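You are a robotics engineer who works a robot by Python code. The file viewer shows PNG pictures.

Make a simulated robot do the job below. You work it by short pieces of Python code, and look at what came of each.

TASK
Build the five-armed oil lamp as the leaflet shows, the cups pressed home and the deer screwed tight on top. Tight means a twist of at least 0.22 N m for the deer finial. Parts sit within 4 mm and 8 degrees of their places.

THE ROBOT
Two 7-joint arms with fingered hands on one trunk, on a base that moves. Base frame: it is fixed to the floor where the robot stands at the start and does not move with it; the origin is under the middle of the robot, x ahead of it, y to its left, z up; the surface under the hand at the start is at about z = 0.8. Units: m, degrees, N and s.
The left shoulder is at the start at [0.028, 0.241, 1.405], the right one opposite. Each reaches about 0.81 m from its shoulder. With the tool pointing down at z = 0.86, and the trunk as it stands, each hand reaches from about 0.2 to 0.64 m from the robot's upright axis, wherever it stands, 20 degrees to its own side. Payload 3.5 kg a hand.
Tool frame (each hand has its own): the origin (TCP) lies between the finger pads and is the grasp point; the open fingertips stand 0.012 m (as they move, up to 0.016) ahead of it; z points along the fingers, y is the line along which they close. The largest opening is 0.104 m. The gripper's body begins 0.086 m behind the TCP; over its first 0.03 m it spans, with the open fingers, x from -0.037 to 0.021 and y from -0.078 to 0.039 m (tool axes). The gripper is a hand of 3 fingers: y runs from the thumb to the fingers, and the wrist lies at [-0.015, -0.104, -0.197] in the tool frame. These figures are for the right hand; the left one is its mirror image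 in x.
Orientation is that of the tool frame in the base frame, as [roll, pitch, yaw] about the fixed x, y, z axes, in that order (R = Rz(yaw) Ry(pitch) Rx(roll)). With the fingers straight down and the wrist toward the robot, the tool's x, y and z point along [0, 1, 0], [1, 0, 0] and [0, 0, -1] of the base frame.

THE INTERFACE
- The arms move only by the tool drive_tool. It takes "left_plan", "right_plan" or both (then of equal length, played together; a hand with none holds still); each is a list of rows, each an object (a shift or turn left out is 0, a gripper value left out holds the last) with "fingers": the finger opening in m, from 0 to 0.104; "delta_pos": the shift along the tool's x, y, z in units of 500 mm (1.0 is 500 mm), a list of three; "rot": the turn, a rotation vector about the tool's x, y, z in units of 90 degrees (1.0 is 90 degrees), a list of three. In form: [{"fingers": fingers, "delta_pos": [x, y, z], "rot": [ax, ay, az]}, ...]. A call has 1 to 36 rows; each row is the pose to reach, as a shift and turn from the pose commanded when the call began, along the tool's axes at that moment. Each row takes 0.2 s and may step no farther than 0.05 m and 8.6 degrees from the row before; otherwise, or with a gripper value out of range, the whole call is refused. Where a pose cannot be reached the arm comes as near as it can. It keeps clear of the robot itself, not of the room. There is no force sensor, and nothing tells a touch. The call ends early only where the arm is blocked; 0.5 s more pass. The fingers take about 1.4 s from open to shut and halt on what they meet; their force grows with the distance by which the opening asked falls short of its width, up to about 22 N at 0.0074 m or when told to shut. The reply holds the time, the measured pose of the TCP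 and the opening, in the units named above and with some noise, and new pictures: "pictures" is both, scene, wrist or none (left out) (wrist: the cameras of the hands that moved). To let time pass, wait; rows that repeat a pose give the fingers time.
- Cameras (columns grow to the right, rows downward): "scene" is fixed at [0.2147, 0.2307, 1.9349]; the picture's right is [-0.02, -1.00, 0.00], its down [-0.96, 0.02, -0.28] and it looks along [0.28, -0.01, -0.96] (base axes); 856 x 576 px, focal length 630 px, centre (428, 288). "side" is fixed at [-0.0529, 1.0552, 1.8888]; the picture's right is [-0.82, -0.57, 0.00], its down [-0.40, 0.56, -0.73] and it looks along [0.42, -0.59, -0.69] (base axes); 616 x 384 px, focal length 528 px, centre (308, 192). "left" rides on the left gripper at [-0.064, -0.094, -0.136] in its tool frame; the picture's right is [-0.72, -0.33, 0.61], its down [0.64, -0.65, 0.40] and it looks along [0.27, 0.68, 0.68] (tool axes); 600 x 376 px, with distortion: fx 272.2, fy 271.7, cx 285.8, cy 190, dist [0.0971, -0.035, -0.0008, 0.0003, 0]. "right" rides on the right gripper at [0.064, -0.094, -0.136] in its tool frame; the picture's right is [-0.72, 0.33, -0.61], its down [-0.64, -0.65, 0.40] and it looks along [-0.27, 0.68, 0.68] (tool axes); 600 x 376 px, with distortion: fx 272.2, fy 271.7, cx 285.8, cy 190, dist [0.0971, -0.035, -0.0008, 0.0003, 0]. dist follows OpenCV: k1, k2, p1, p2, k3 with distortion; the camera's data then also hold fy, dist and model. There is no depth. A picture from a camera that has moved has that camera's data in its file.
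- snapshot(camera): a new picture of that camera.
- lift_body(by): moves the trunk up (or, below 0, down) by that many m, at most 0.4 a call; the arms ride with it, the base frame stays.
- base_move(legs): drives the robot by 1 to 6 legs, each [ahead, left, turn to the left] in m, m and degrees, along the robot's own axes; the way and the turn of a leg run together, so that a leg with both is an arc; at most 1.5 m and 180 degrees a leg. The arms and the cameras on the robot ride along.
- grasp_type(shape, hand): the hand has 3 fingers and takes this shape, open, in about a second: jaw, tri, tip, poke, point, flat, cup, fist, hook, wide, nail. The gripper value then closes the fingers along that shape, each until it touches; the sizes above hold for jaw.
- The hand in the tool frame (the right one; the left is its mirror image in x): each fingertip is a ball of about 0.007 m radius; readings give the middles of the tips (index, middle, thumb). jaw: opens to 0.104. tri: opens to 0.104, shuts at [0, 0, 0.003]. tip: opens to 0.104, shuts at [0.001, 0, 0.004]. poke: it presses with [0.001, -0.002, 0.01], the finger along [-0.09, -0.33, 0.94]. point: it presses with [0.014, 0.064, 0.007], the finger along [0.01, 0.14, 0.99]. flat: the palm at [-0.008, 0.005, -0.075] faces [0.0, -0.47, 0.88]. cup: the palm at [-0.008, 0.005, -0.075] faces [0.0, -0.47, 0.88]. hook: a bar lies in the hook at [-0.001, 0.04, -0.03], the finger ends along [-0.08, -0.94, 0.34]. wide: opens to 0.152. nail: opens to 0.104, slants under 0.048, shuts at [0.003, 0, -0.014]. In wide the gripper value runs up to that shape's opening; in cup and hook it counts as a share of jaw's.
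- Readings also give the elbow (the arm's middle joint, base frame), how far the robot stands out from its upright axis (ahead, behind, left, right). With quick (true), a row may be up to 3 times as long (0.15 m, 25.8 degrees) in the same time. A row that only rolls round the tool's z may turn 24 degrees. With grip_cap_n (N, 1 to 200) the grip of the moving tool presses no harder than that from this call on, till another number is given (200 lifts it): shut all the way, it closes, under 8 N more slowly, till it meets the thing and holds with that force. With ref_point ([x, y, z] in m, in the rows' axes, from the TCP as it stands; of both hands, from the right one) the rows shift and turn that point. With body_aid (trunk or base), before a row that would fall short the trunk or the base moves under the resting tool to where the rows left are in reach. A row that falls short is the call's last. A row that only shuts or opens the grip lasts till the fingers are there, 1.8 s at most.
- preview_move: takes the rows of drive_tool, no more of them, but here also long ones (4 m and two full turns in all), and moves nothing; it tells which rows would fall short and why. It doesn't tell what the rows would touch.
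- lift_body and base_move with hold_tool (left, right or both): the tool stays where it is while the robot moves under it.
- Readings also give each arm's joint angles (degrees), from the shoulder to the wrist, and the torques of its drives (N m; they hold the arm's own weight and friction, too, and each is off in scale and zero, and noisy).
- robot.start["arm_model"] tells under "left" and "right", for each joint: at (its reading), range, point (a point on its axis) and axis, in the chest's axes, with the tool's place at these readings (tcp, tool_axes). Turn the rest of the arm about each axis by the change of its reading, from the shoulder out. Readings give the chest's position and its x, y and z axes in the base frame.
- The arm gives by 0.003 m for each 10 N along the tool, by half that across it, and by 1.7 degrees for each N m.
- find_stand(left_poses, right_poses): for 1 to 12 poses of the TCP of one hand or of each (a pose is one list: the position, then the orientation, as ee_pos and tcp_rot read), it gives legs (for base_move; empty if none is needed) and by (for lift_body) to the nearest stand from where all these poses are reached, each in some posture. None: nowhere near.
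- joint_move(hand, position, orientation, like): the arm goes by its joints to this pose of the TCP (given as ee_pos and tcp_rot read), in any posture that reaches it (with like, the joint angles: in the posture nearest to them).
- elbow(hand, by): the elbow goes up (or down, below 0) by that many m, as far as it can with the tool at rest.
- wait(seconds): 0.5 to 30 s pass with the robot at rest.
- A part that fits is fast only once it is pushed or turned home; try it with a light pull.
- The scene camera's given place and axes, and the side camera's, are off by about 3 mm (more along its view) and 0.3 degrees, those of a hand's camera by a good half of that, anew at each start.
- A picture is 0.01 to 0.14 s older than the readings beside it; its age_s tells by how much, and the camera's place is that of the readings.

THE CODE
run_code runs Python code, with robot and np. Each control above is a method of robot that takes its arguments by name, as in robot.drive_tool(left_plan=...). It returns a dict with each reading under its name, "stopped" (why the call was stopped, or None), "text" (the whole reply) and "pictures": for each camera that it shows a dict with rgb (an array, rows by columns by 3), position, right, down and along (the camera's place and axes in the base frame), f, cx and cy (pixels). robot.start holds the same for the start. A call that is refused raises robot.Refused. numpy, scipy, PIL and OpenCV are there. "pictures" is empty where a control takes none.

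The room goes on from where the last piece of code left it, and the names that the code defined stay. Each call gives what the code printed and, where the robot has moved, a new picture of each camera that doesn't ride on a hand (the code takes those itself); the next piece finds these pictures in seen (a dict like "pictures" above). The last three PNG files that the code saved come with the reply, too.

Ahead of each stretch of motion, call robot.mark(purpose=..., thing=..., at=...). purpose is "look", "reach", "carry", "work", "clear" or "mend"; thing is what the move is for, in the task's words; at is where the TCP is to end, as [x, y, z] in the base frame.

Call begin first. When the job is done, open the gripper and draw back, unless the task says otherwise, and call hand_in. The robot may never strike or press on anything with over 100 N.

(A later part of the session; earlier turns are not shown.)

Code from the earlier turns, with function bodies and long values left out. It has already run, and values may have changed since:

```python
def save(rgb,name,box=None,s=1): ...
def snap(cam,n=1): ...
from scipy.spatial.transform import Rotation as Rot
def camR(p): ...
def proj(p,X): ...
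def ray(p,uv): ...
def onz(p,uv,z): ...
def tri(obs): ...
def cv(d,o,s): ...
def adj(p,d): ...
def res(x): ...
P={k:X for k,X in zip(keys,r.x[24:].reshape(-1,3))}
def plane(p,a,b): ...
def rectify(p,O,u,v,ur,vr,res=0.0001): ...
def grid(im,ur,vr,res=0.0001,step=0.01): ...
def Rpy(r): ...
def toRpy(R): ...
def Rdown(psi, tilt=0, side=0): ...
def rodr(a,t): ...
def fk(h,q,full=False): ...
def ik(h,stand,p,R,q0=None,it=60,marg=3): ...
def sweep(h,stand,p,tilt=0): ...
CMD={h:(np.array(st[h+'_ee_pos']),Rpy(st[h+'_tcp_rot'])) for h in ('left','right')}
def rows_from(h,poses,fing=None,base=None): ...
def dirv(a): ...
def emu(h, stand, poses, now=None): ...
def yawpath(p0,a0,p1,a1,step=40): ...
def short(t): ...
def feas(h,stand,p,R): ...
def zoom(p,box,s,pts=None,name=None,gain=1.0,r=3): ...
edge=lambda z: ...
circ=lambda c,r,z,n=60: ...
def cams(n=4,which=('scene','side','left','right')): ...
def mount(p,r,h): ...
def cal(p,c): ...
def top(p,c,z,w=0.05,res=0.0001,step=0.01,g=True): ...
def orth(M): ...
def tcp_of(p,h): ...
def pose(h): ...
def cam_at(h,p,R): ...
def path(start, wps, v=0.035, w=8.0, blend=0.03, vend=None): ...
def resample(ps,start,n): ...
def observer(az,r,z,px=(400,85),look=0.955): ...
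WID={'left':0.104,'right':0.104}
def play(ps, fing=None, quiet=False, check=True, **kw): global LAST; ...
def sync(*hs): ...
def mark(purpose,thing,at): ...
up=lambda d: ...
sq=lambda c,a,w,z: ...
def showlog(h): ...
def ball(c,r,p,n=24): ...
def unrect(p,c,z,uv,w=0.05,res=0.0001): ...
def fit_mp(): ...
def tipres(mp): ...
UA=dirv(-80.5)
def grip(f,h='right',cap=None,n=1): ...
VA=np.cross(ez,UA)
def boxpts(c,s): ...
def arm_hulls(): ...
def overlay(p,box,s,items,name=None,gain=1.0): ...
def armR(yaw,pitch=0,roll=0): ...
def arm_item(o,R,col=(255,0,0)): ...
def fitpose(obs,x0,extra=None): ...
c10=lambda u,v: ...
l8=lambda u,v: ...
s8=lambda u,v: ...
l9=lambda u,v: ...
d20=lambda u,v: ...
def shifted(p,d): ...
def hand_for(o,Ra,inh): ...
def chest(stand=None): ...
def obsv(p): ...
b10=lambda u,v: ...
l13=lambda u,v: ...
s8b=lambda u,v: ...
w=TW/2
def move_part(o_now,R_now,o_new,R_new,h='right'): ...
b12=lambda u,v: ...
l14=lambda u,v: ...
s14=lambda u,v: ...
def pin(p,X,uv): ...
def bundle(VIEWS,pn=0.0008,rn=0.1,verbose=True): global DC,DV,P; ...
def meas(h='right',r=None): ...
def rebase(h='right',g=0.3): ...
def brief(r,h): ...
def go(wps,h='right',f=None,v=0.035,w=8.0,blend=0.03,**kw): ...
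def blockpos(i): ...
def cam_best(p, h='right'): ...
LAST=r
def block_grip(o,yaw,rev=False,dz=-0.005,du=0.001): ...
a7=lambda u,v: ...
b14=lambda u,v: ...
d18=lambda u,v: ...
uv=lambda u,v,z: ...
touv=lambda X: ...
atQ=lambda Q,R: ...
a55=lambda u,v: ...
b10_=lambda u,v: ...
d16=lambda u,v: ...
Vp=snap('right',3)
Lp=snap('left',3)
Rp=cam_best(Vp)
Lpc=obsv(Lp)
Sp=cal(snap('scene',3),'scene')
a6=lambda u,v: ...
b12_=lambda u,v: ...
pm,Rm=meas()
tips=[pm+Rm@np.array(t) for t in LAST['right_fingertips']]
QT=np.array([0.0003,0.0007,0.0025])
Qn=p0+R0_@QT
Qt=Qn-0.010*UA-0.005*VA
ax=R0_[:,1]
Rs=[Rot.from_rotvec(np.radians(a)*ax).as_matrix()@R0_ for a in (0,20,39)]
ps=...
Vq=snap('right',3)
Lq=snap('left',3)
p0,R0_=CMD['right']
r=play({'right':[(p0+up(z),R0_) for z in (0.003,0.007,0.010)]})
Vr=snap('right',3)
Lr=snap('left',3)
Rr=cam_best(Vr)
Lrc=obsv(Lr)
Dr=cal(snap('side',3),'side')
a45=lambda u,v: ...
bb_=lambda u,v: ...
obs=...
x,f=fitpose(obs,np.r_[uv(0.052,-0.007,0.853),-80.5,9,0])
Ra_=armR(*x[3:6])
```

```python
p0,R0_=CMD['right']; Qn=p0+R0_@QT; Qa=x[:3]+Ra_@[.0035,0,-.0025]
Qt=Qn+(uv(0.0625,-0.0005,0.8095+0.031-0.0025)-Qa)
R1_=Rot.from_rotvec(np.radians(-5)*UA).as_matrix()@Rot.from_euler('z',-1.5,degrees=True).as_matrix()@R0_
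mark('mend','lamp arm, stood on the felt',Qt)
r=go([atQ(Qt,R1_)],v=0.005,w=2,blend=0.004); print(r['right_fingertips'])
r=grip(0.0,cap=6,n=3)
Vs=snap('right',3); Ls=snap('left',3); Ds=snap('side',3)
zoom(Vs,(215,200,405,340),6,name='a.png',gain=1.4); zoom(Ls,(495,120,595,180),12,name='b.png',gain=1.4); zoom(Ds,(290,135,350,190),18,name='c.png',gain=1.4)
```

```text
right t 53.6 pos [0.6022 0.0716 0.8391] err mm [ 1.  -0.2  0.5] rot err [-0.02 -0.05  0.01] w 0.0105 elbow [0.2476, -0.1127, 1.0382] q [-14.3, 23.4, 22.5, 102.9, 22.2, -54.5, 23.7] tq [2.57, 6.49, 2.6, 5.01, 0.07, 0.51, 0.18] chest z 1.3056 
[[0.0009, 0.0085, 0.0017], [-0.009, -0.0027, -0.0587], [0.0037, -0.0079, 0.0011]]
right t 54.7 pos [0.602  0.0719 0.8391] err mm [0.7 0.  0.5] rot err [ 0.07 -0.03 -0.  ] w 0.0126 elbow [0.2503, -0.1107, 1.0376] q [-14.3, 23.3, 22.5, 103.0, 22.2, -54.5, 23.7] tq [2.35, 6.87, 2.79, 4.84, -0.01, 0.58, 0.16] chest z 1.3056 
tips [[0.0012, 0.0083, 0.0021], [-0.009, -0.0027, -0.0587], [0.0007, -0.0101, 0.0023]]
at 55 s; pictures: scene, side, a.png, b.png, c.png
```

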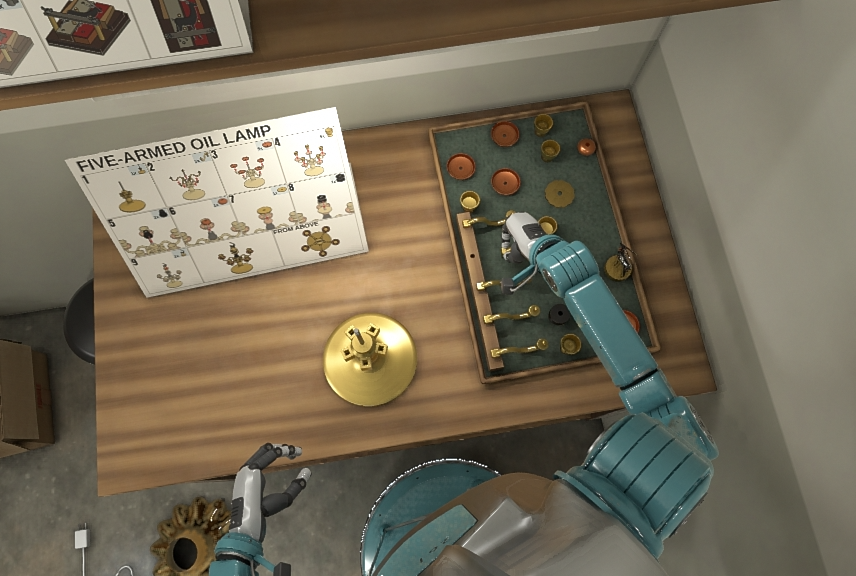

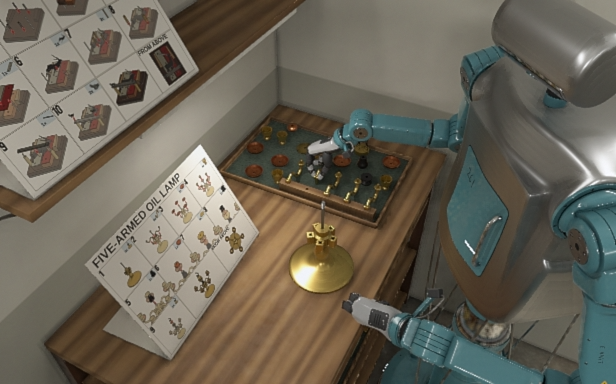

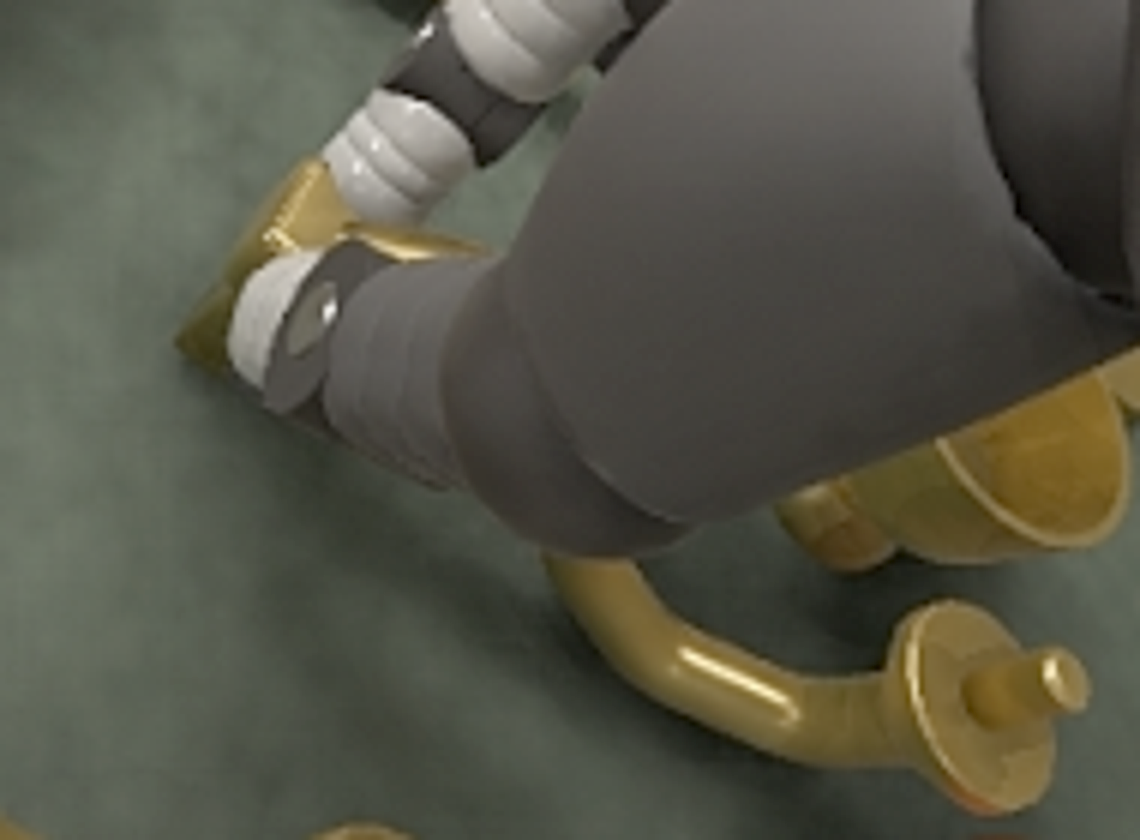

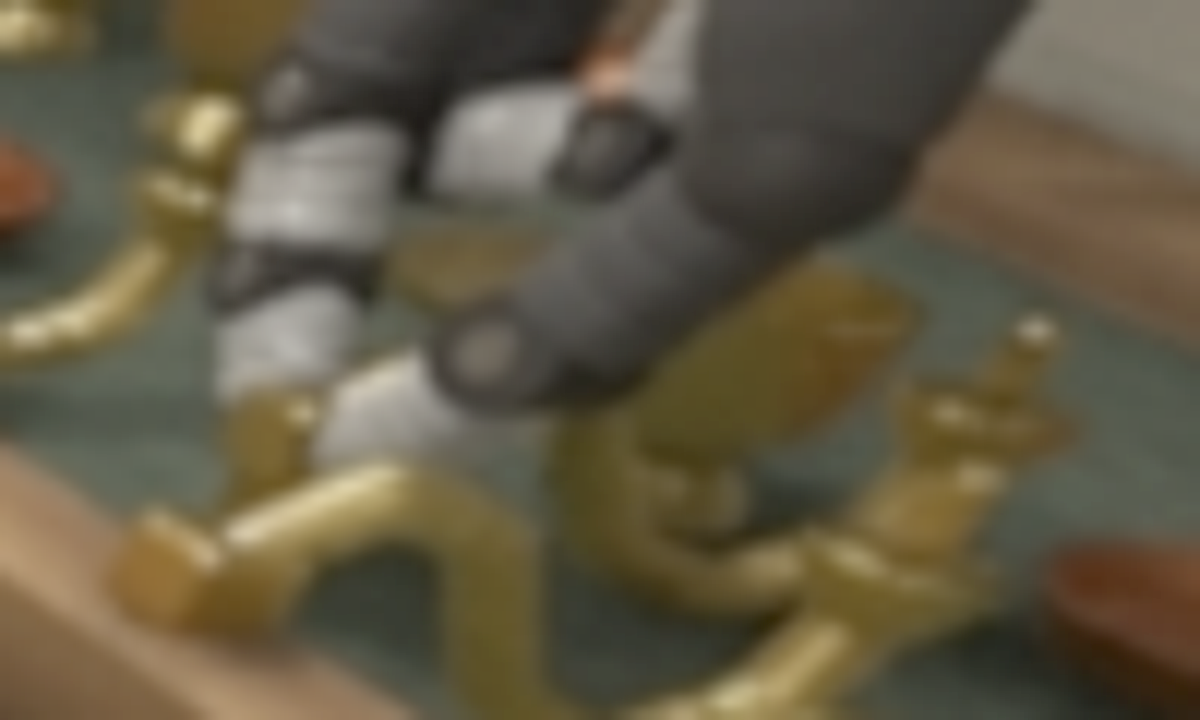

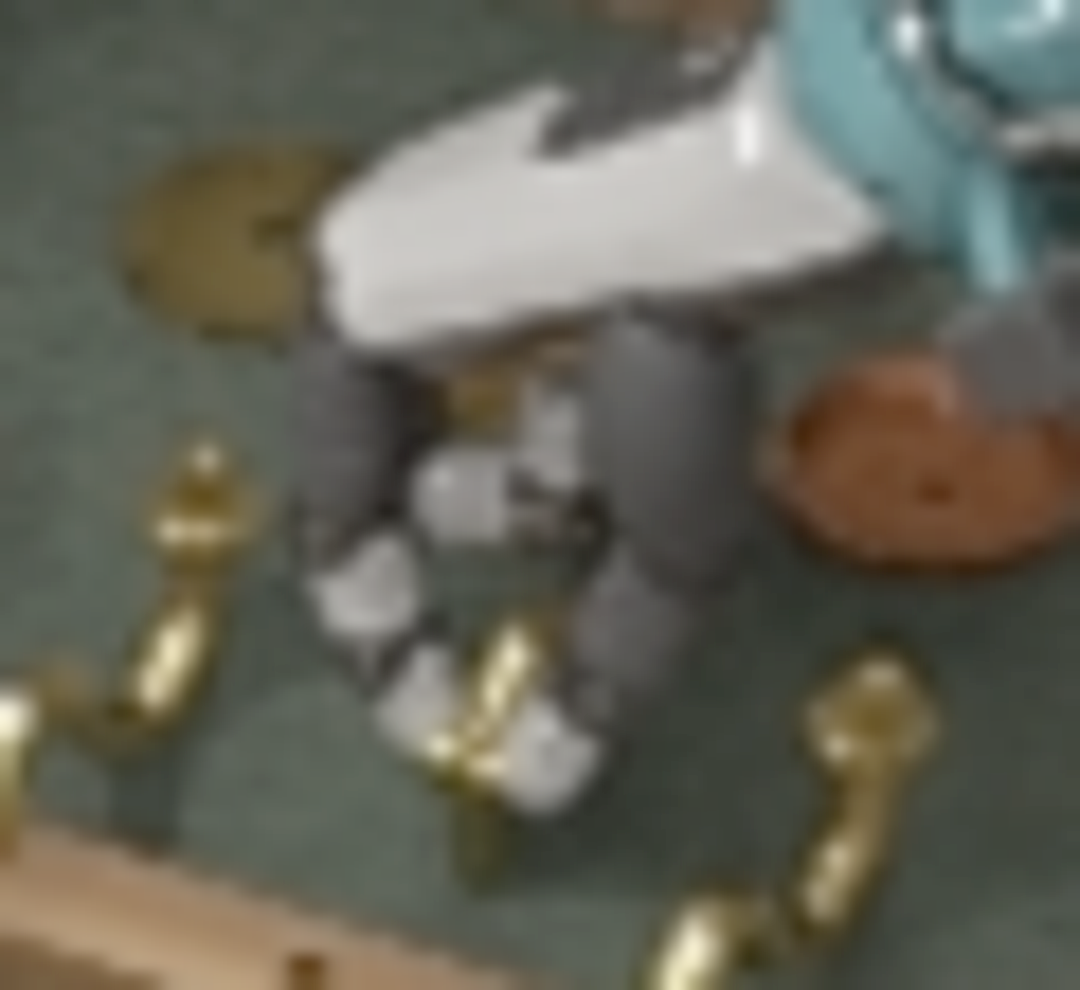

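```python
Rs_=cam_best(Vs); Lsc=obsv(Ls); Dsc=cal(Ds,'side')
a6=lambda u,v:np.array((215+u/6,200+v/6)); b12_=lambda u,v:np.array((495+u/12,120+v/12)); c18=lambda u,v:np.array((290+u/18,135+v/18))
obs=[(Rs_,(-w,-w,-.031),a6(175,346),.5),(Rs_,(-.0055,.0055,0),a6(321,157),.7),(Rs_,(-.0055,-.0055,0),a6(268,237),.7),(Rs_,(.086,0,.011),a6(1062,682),.5),(Rs_,(.086,0,-.0012),a6(982,704),.5),(Rs_,(.074,0,-.0255),a6(735,700),2),
 (Lsc,(.086,0,.011),b12_(1035,330),.5),(Lsc,(.086,0,-.0012),b12_(985,420),.8),(Lsc,(-.003,-.002,-.0055),b12_(275,440),1),(Dsc,(0,0,-.031),c18(483,865),.5),(Dsc,(-.005,0,0),c18(468,757),.5)]
x,f=fitpose(obs,np.r_[uv(0.06,0,0.841),-84,0,0]); print(x,touv(x[:3]),f.round(1)); Ra_=armR(*x[3:6]); X6=x
print('flange',touv(x[:3]+Ra_@[.086,0,0]),'trough',touv(x[:3]+Ra_@[.064,0,-.0335]),'tenon',touv(x[:3]+Ra_@[0,0,-.031]))
pm,Rm=meas(); tips=[pm+Rm@np.array(t) for t in LAST['right_fingertips']]
for t in tips: print('tip in arm frame',Ra_.T@(t-x[:3])*1000)
it=[arm_item(x[:3],Ra_)]
overlay(Rs_,(215,200,405,340),6,it+[((0,255,255),[circ(P['c4'],.0175,P['c4'][2])],1)],'a.png',1.4); overlay(Lsc,(495,120,595,180),12,it,'b.png',1.4);overlay(Dsc,(290,135,350,190),18,it,'c.png',1.4)
```

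```text
[  0.6011   0.0762   0.8403 -84.7787  -1.578   -0.2334] [ 0.06   -0.0023  0.8403] [ 0.3 -0.1 -1.5  0.5  0.3 -0.6  1.3 -0.1 -0.7  1.   1.3 -0.7 -1.4  0.7 -1.  -0.6  0.8 -0.2 -0.2  0.3 -0.2 -0.7]
flange [ 0.1458 -0.0088  0.8427] trough [ 0.1247 -0.0073  0.8086] tenon [ 0.0609 -0.0025  0.8093]
tip in arm frame [ 2.1966  8.7247 -2.9179]
tip in arm frame [24.5997 -2.626  54.4488]
tip in arm frame [ 3.8923 -9.5837 -3.7976]
at 55 s; pictures: a.png, b.png, c.png
```

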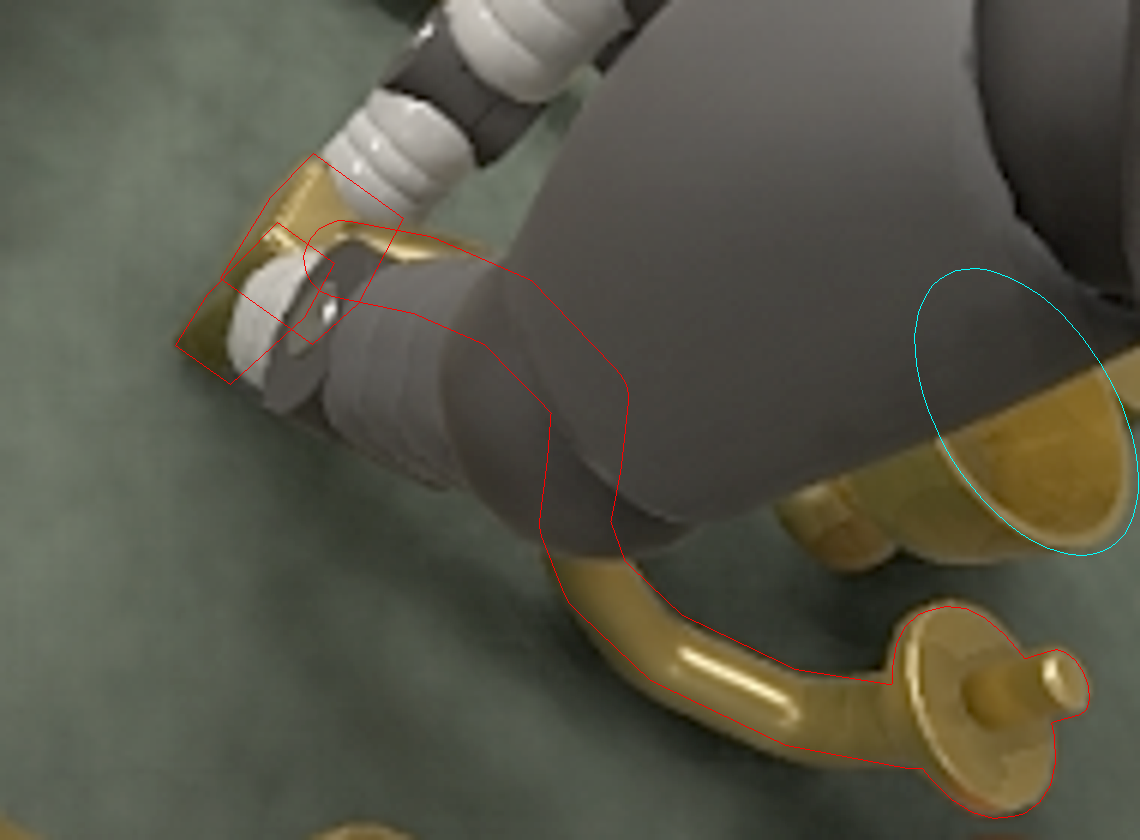

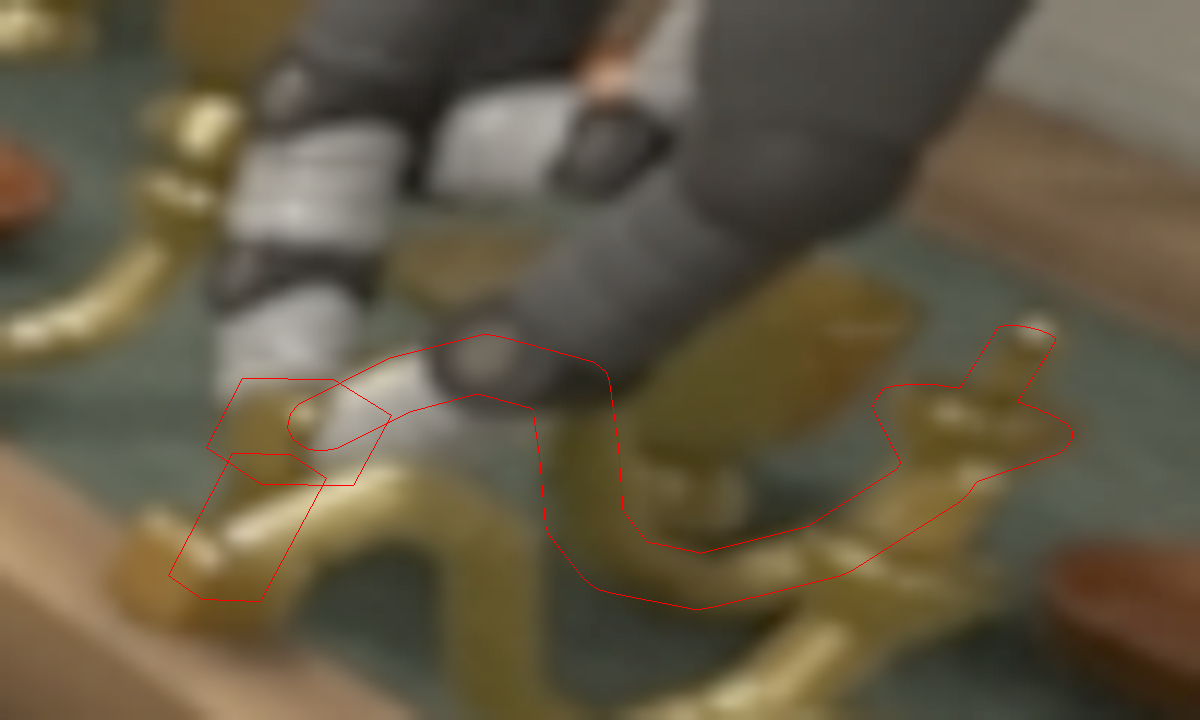

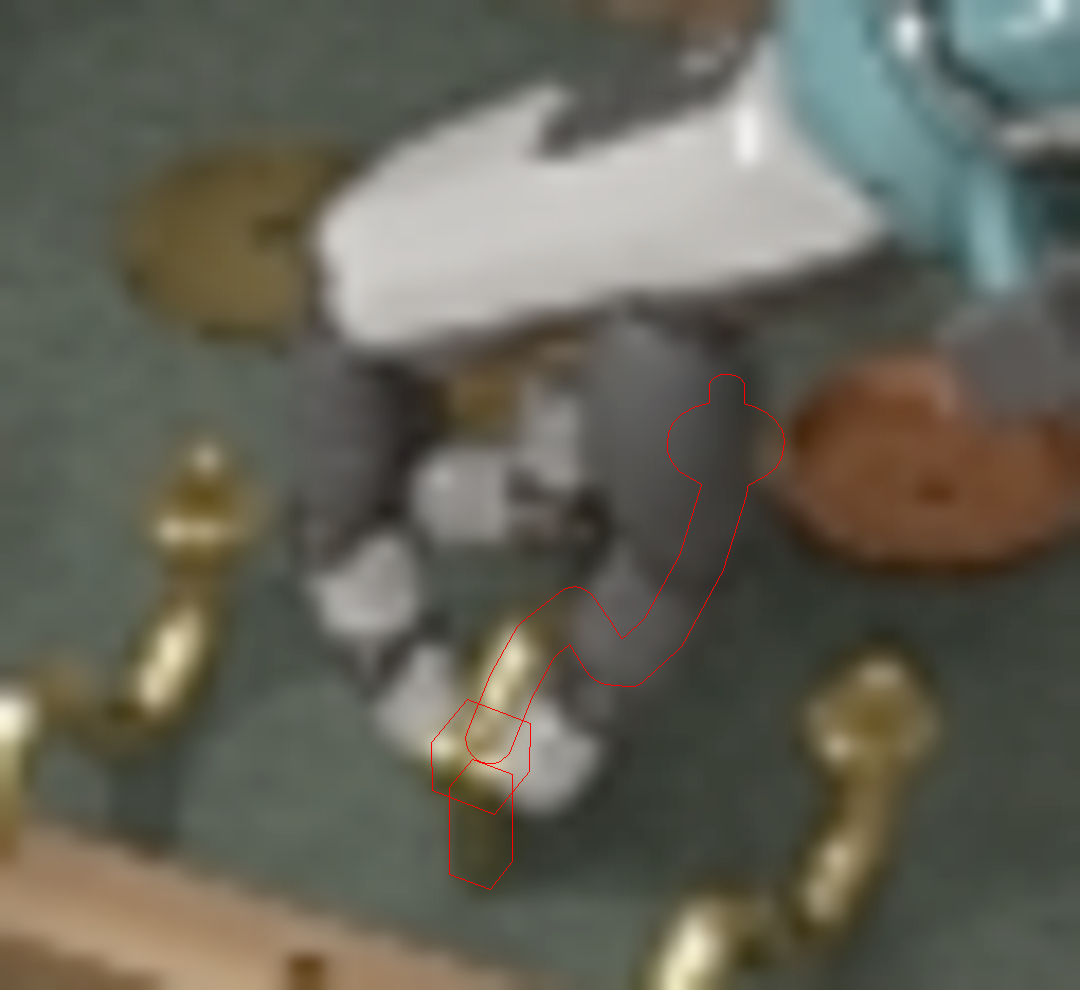

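```python
mark('mend','lamp arm, let go to grip anew',CMD['right'][0])
r=play({'right':[CMD['right']]*3},{'right':[0.018,0.024,0.031]},check=False); print(r['right_fingertips'])
Vt=snap('right',3); Lt=snap('left',3); Dt=snap('side',3)
overlay(cam_best(Vt),(215,200,405,340),6,it,'a.png',1.4); overlay(obsv(Lt),(495,120,595,180),12,it,'b.png',1.4)
```

```text
right t 56.5 pos [0.6022 0.0718 0.8387] err mm [ 1.  -0.   0.1] rot err [ 0.08 -0.04  0.01] w 0.0294 elbow [0.2503, -0.1107, 1.0376] q [-14.3, 23.3, 22.5, 102.9, 22.3, -54.4, 23.7] tq [2.66, 7.38, 2.85, 5.46, 0.11, 0.66, 0.19] chest z 1.3056 
[[0.0001, 0.0216, 0.0041], [-0.009, -0.0036, -0.0481], [-0.0004, -0.0233, 0.0031]]
at 57 s; pictures: scene, side, a.png, b.png
```

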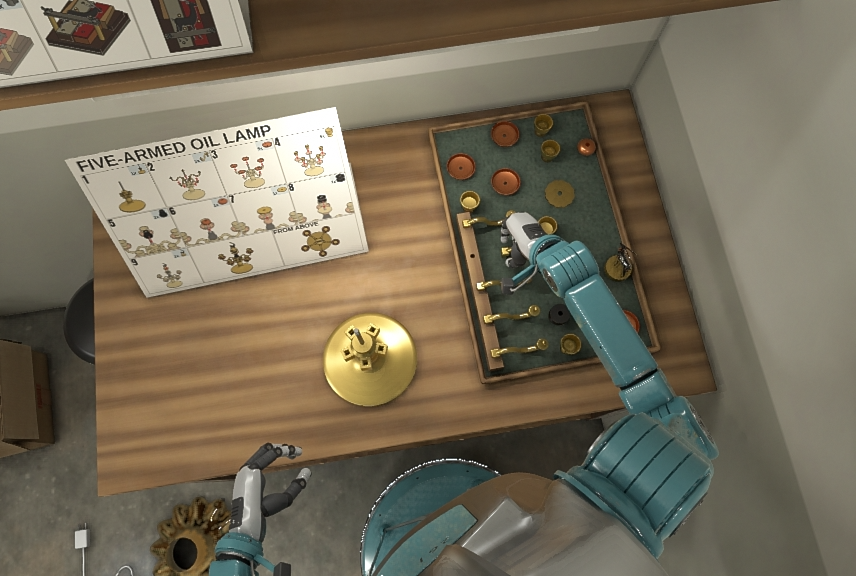

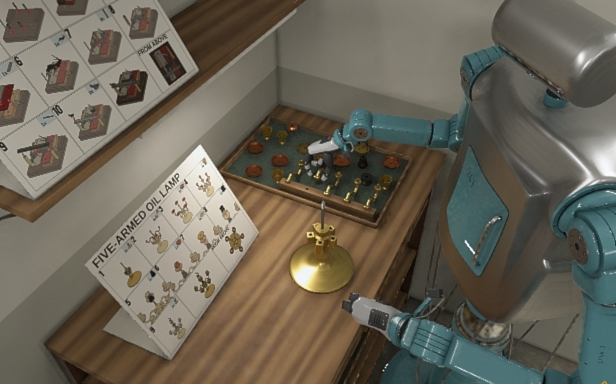

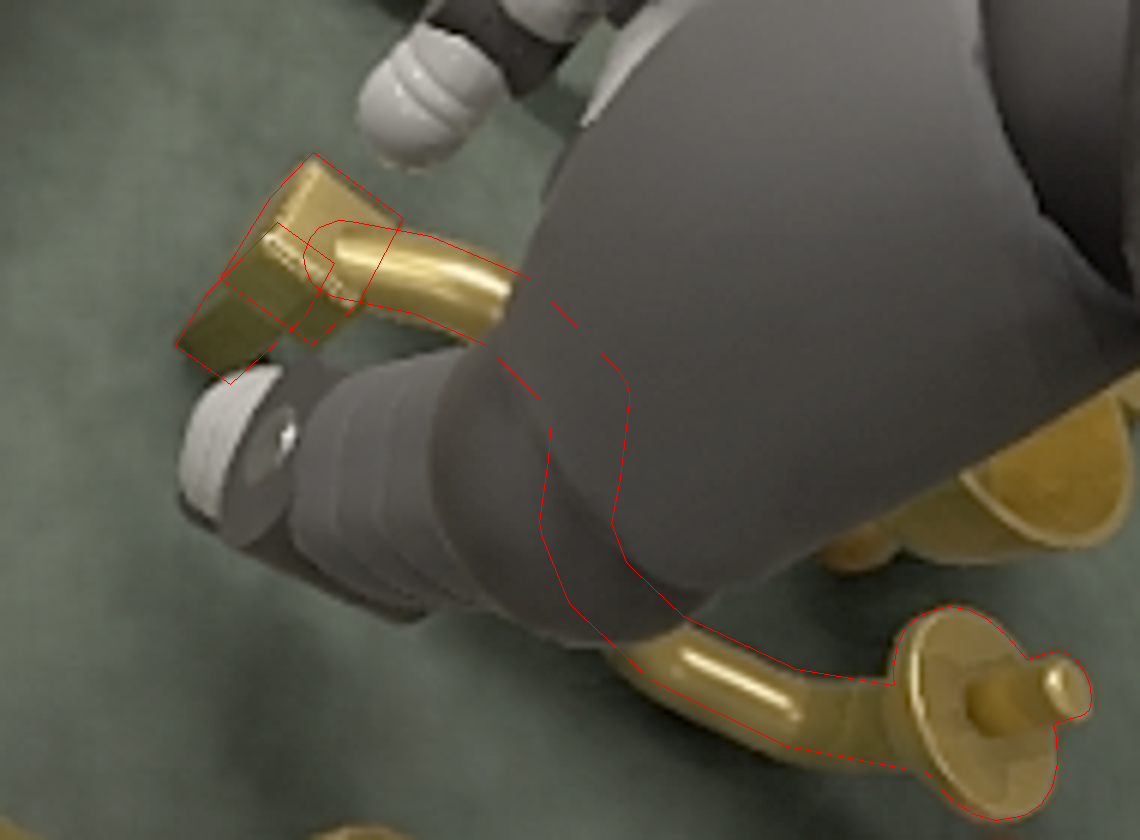

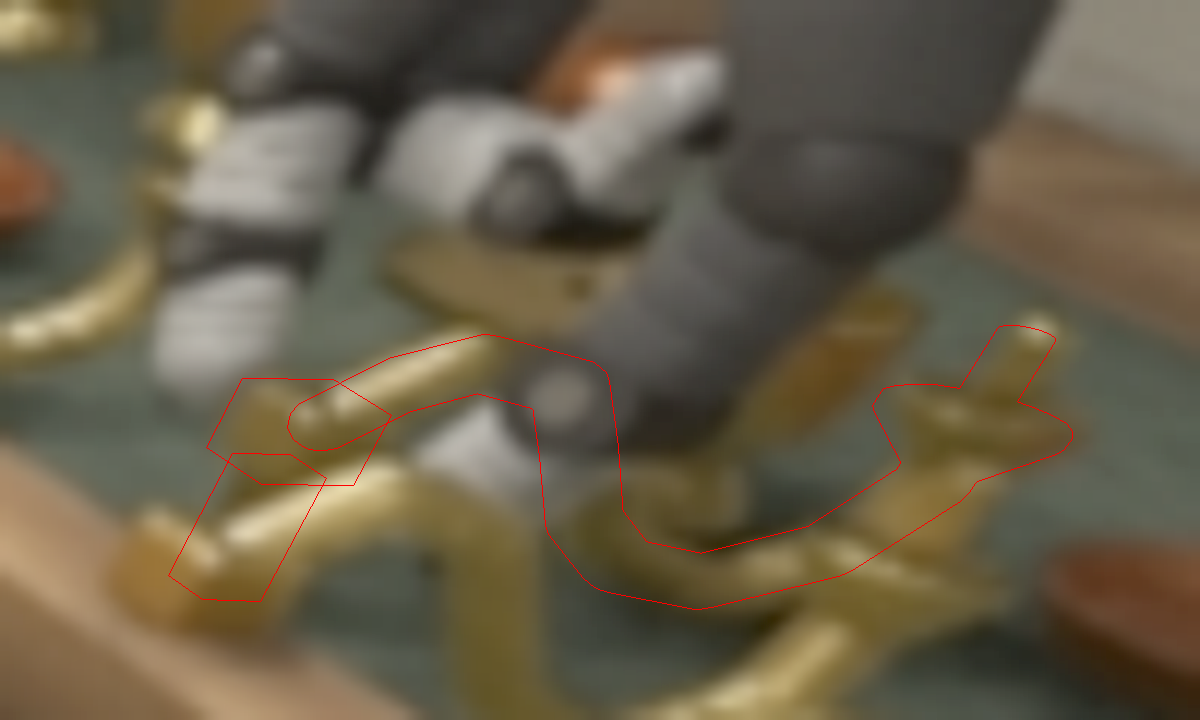

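```python
import inspect
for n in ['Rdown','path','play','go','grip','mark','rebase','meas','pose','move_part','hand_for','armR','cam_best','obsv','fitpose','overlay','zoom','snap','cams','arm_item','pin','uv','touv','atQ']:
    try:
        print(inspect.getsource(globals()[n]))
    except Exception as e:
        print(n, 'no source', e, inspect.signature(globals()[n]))
print(CMD, WID)
```

```text
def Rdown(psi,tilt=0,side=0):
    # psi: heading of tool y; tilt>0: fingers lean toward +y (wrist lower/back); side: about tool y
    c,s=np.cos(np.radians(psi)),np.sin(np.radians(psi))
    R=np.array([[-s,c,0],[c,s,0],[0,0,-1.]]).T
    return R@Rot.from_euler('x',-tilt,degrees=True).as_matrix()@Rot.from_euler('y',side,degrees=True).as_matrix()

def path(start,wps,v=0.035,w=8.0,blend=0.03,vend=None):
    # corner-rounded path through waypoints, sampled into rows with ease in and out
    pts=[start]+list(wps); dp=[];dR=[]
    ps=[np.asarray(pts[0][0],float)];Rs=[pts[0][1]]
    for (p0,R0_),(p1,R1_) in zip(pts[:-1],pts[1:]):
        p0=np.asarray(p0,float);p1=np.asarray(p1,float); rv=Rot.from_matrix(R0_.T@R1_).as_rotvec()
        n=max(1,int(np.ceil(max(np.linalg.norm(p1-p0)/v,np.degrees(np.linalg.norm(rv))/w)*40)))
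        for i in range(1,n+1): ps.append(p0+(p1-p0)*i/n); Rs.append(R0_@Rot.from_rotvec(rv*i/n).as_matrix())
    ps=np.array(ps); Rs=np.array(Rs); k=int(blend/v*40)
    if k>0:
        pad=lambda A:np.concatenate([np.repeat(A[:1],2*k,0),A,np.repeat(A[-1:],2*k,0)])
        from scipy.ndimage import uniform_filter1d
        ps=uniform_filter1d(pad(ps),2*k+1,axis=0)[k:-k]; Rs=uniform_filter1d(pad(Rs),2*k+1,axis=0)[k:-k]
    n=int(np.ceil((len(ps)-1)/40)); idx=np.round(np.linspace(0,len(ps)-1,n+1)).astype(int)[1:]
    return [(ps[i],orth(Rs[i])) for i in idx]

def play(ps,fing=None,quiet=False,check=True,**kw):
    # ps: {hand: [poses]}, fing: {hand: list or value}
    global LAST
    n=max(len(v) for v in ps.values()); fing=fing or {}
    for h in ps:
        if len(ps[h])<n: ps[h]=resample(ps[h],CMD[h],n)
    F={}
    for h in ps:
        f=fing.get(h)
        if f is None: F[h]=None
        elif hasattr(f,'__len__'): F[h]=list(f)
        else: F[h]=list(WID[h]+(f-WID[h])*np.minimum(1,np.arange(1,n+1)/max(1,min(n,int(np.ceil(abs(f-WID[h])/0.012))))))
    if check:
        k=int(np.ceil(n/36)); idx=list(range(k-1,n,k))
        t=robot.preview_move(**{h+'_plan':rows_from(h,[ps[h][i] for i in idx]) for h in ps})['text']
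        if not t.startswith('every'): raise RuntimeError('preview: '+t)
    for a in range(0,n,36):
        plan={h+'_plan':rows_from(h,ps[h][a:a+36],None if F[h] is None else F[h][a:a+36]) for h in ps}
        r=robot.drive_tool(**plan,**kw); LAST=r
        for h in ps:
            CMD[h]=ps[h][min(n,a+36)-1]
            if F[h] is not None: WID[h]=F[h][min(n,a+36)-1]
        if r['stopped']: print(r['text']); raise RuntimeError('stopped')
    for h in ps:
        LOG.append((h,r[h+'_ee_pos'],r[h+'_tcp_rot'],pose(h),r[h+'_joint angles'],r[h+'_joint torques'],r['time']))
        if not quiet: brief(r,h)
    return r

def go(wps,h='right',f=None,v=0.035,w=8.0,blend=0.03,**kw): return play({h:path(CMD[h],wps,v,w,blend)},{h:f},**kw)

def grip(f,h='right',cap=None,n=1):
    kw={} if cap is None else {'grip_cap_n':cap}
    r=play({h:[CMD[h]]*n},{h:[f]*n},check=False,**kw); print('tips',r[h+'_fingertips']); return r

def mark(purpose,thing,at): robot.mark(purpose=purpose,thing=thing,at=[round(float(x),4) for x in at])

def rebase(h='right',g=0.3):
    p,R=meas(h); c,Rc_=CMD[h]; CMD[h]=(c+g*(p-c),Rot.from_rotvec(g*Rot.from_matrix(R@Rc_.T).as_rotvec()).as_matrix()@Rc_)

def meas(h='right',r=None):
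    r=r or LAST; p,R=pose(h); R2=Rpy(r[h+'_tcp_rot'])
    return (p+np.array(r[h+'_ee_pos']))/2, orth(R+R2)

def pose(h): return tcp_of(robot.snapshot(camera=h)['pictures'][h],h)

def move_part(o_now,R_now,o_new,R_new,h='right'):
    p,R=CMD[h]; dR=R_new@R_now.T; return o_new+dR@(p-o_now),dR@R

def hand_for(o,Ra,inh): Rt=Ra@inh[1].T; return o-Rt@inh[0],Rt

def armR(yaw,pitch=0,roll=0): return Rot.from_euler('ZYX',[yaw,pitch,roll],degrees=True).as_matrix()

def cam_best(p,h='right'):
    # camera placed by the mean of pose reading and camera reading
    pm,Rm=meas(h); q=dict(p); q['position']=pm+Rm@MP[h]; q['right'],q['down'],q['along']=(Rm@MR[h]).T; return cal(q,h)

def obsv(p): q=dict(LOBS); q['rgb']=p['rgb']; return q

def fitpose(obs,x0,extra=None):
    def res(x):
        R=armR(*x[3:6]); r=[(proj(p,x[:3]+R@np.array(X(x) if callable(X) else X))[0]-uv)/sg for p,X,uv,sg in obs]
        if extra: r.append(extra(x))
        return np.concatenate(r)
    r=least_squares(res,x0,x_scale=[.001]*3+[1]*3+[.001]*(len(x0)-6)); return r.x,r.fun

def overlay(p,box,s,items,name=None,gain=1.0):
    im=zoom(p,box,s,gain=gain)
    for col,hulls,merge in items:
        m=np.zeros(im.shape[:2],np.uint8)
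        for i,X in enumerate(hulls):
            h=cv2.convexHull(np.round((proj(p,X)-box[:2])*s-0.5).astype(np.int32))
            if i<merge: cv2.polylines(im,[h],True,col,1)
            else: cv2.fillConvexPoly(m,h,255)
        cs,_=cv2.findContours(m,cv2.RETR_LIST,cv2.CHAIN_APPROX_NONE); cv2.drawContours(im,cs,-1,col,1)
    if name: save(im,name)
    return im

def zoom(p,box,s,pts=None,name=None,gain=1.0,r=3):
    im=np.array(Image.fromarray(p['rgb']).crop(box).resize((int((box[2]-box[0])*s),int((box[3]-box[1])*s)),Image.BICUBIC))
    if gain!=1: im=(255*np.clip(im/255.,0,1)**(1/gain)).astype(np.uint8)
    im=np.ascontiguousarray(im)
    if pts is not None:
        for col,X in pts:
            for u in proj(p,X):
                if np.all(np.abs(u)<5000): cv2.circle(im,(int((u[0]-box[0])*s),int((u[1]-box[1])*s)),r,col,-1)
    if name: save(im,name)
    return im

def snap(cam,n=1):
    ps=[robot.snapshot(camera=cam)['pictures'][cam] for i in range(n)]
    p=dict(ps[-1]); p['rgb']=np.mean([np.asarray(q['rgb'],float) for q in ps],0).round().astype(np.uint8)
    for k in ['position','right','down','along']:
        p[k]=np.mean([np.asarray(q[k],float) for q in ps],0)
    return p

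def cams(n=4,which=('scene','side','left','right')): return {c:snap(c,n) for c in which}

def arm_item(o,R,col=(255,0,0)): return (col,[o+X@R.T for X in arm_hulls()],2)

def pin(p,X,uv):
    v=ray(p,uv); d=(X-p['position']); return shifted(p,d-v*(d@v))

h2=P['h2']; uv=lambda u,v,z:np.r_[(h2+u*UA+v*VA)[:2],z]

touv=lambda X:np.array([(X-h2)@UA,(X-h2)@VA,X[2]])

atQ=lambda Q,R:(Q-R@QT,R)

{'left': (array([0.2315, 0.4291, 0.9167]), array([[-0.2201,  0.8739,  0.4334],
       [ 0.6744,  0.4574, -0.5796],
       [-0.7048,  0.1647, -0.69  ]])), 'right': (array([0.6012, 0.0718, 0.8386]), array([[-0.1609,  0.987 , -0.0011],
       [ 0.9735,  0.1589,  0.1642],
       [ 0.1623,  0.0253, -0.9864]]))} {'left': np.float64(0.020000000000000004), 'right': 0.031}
at 57 s; pictures: none, as the robot has not moved
```

```python
C=cams(4)
save(C['scene']['rgb'],'a_scene',(150,60,750,500),2)
save(C['right']['rgb'],'a_right',(0,0,600,376),2)
save(C['left']['rgb'],'a_left',(0,0,600,376),2)
print(LAST['text'])
```

```text
Traceback (most recent call last):
  File "code59", line 3, in <module>
    save(C['scene']['rgb'],'a_scene',(150,60,750,500),2)
    ~~~~^^^^^^^^^^^^^^^^^^^^^^^^^^^^^^^^^^^^^^^^^^^^^^^^
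  File "code1", line 11, in save
    im.save(name)
    ~~~~~~~^^^^^^
ValueError: unknown file extension:
at 57 s; pictures: none, as the robot has not moved
```

```python
save(C['scene']['rgb'],'a_scene.png',(150,60,750,500),2)
save(C['right']['rgb'],'a_right.png',(0,0,600,376),2)
save(C['left']['rgb'],'a_left.png',(0,0,600,376),2)
print(LAST['text'])
```

```text
time: 56.5
left_ee_pos: [0.2297, 0.4294, 0.9183]
left_tcp_rot: [166.7, 44.8, 108.2]
left_width: 0.0172
left_shape: jaw
left_fingertips: [[-0.0056, 0.0174, 0.0037], [0.0112, 0.017, 0.0038], [0.0015, -0.0181, 0.0032]]
left_joint angles: [-6.3, 26.6, -25.8, 116.8, 51.0, -38.2, 15.8]
left_joint torques: [3.85, 1.86, 1.73, 5.39, 0.3, 0.61, -0.03]
left_elbow: [-0.2244, 0.4507, 1.0255]
right_ee_pos: [0.602, 0.0721, 0.8378]
right_tcp_rot: [178.5, -9.4, 99.4]
right_width: 0.0294
right_shape: tip
right_fingertips: [[0.0001, 0.0216, 0.0041], [-0.009, -0.0036, -0.0481], [-0.0004, -0.0233, 0.0031]]
right_joint angles: [-14.3, 23.3, 22.5, 102.9, 22.3, -54.4, 23.7]
right_joint torques: [2.66, 7.38, 2.85, 5.46, 0.11, 0.66, 0.19]
right_elbow: [0.2503, -0.1107, 1.0376]
right joints allow a turn about the tool's z of: [200.0, -190.0]
trunk travel left (down, up): [-0.399, 0.355]
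robot x, y, heading: [0.0061, 0.1708, 42.8]
stands out: [0.41, 0.24, 0.435, 0.528]
chest position: [0.0256, 0.186, 1.3056]
chest axes: [[0.7311, 0.6795, -0.0618], [-0.6808, 0.7325, 0.0], [0.0453, 0.0421, 0.9981]]
at 57 s; pictures: a_scene.png, a_right.png, a_left.png
```

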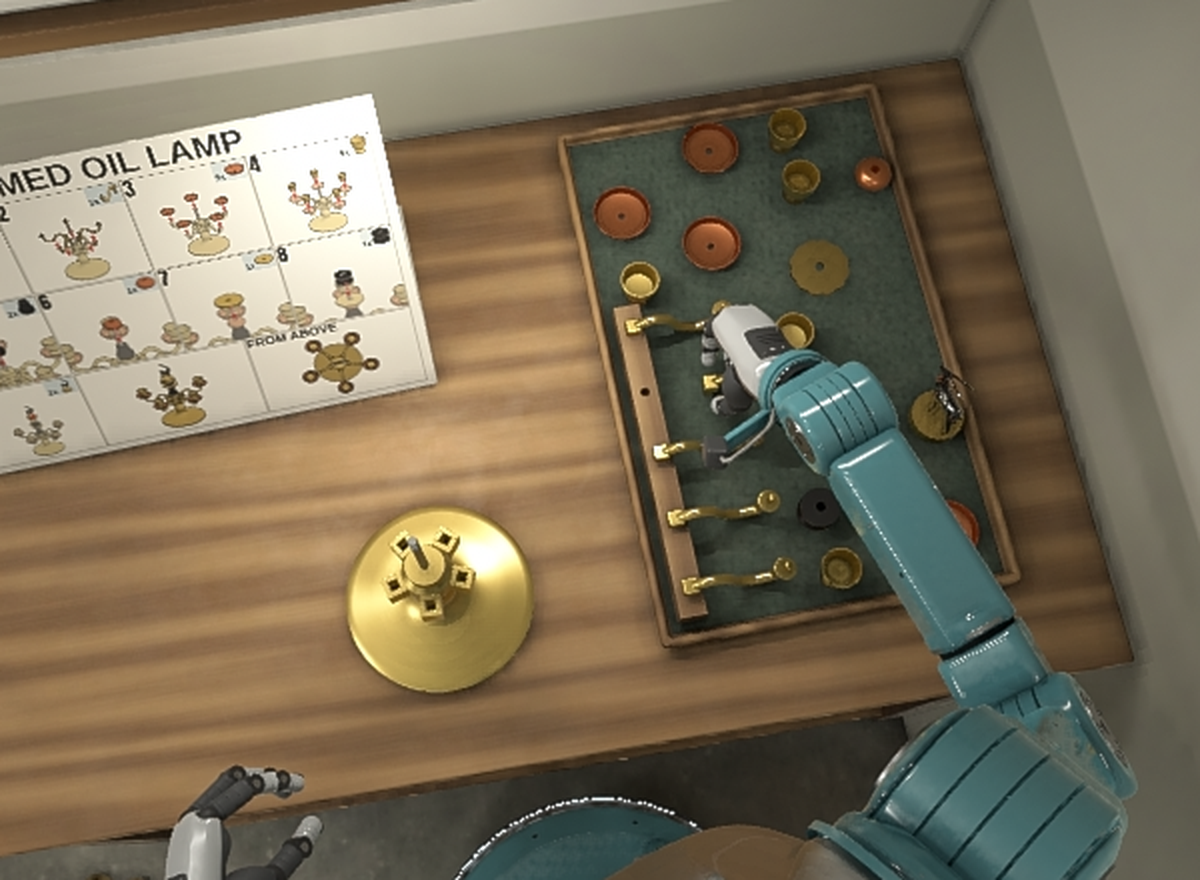

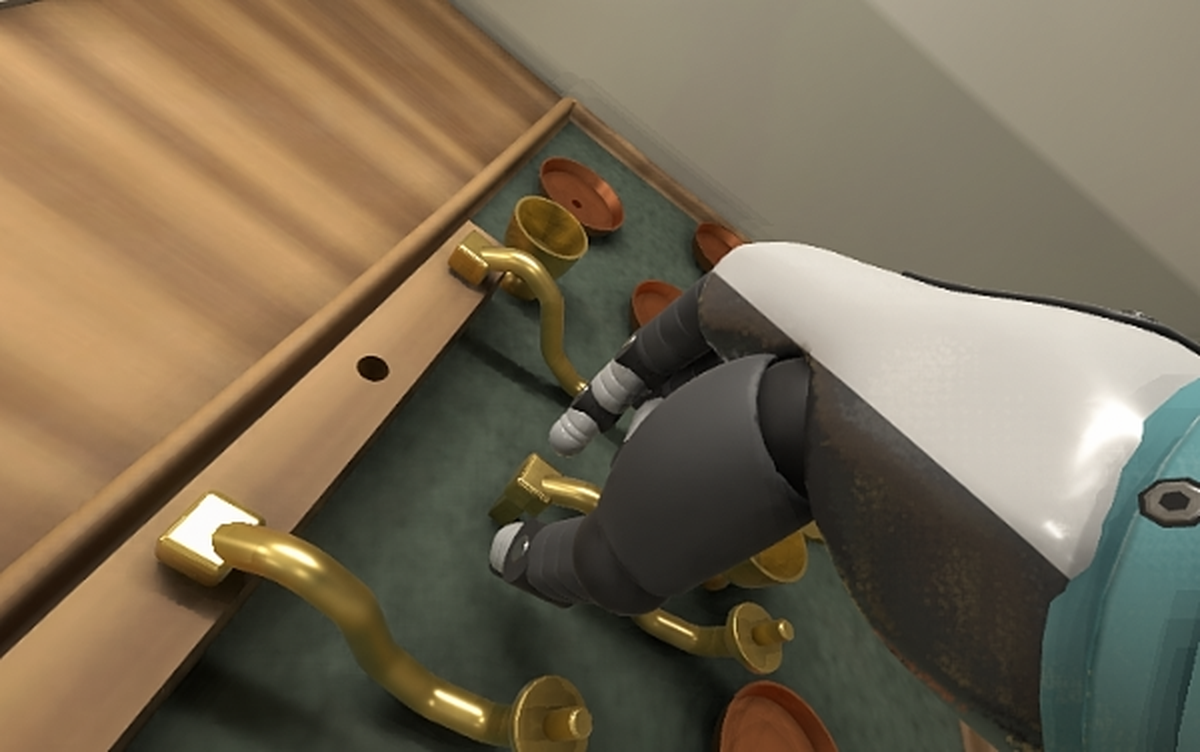

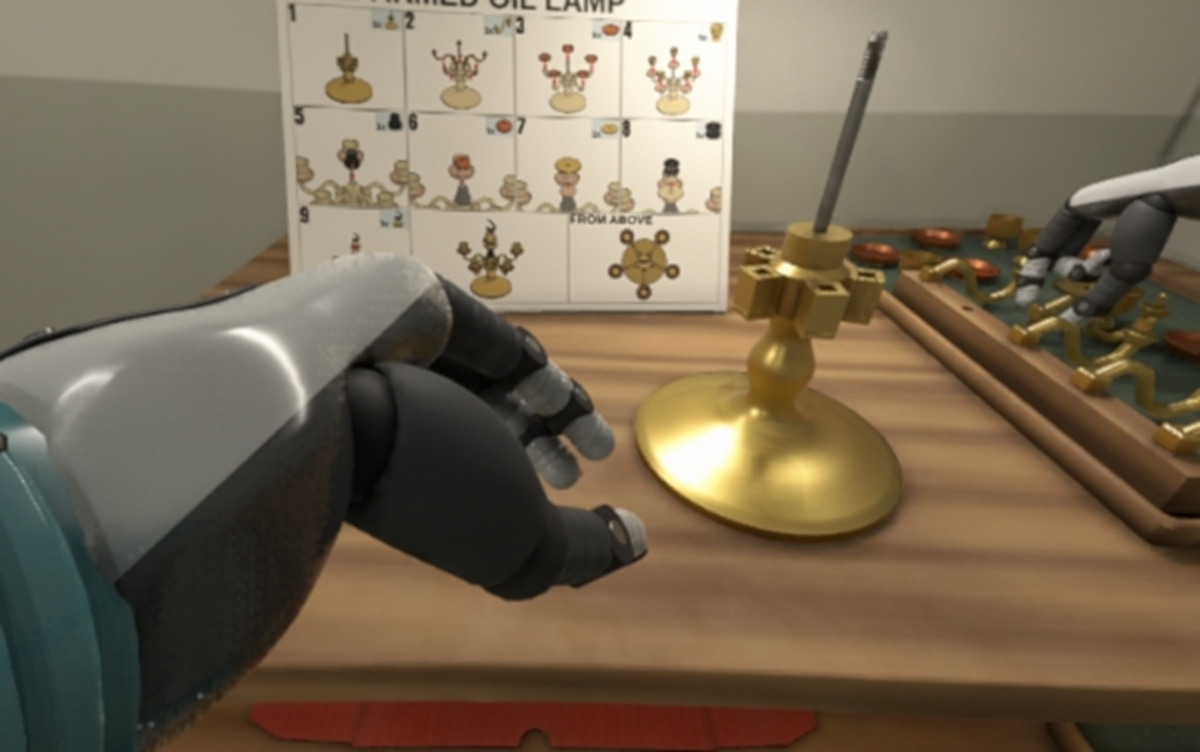

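```python
print(X6)
o6=np.array(X6[:3]); R6=armR(*X6[3:6])
G_ARM=np.array([0.0385,0,-0.009])
Gw=o6+R6@G_ARM
Rg=Rdown(X6[3]+90,0,-16)
QG=np.array([-0.0025,0,0.0036])
pg=Gw-Rg@QG
hover=pg-0.05*Rg[:,2]
print(Gw,pg,hover,touv(hover),Rg[:,2])
mark('mend','arm (grip anew at its middle)',pg)
p0,R0=CMD['right']
r=go([(p0+up(0.03),R0),(hover,Rg)],v=0.025,w=7,blend=0.015)
r=robot.grasp_type(shape='tri',hand='right'); LAST=r; WID['right']=0.104
print(r['right_fingertips'],r['right_width'])
```

```text
[  0.6011   0.0762   0.8403 -84.7787  -1.578   -0.2334]
[0.6046 0.0376 0.8324] [0.6042 0.041  0.8352] [0.603  0.0547 0.8832] [ 0.0815 -0.004   0.8832] [ 0.0251 -0.2745 -0.9613]
right t 58.3 pos [0.6018 0.0535 0.8841] err mm [-1.2 -1.2  0.9] rot err [ 0.13  0.06 -0.02] w 0.0296 elbow [0.2812, -0.0941, 1.0355] q [-6.9, 26.6, 11.5, 111.6, -4.3, -81.5, 30.7] tq [4.44, 7.37, 2.66, 4.95, -0.19, 0.4, 0.14] chest z 1.3052 
[[0.0083, 0.0557, 0.0035], [-0.0095, 0.0533, 0.0039], [0.0006, -0.0583, 0.0016]] 0.095
at 60 s; pictures: scene, side
```

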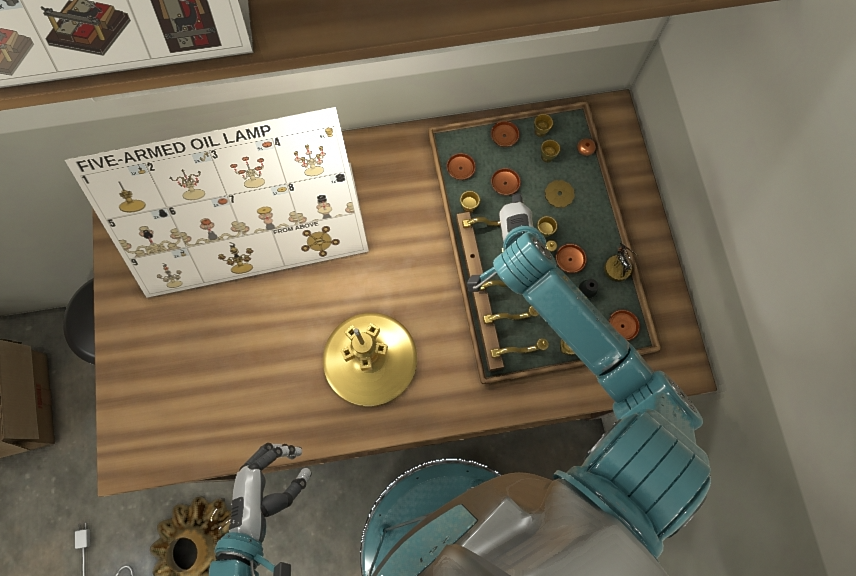

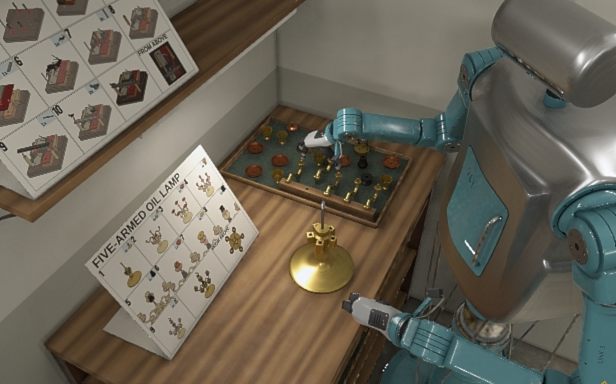

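```python
C=cams(4); pr=cam_best(C['right']); pl=obsv(C['left'])
c=proj(pr,Gw)[0]; box=(int(c[0]-70),int(c[1]-55),int(c[0]+70),int(c[1]+55))
overlay(pr,box,8,[arm_item(o6,R6)],'a_right.png',gain=1.3)
c=proj(pl,Gw)[0]; box=(int(c[0]-50),int(c[1]-35),int(c[0]+50),int(c[1]+35))
overlay(pl,box,10,[arm_item(o6,R6)],'a_left.png',gain=1.3)
```

```text
at 70 s; pictures: a_right.png, a_left.png
```

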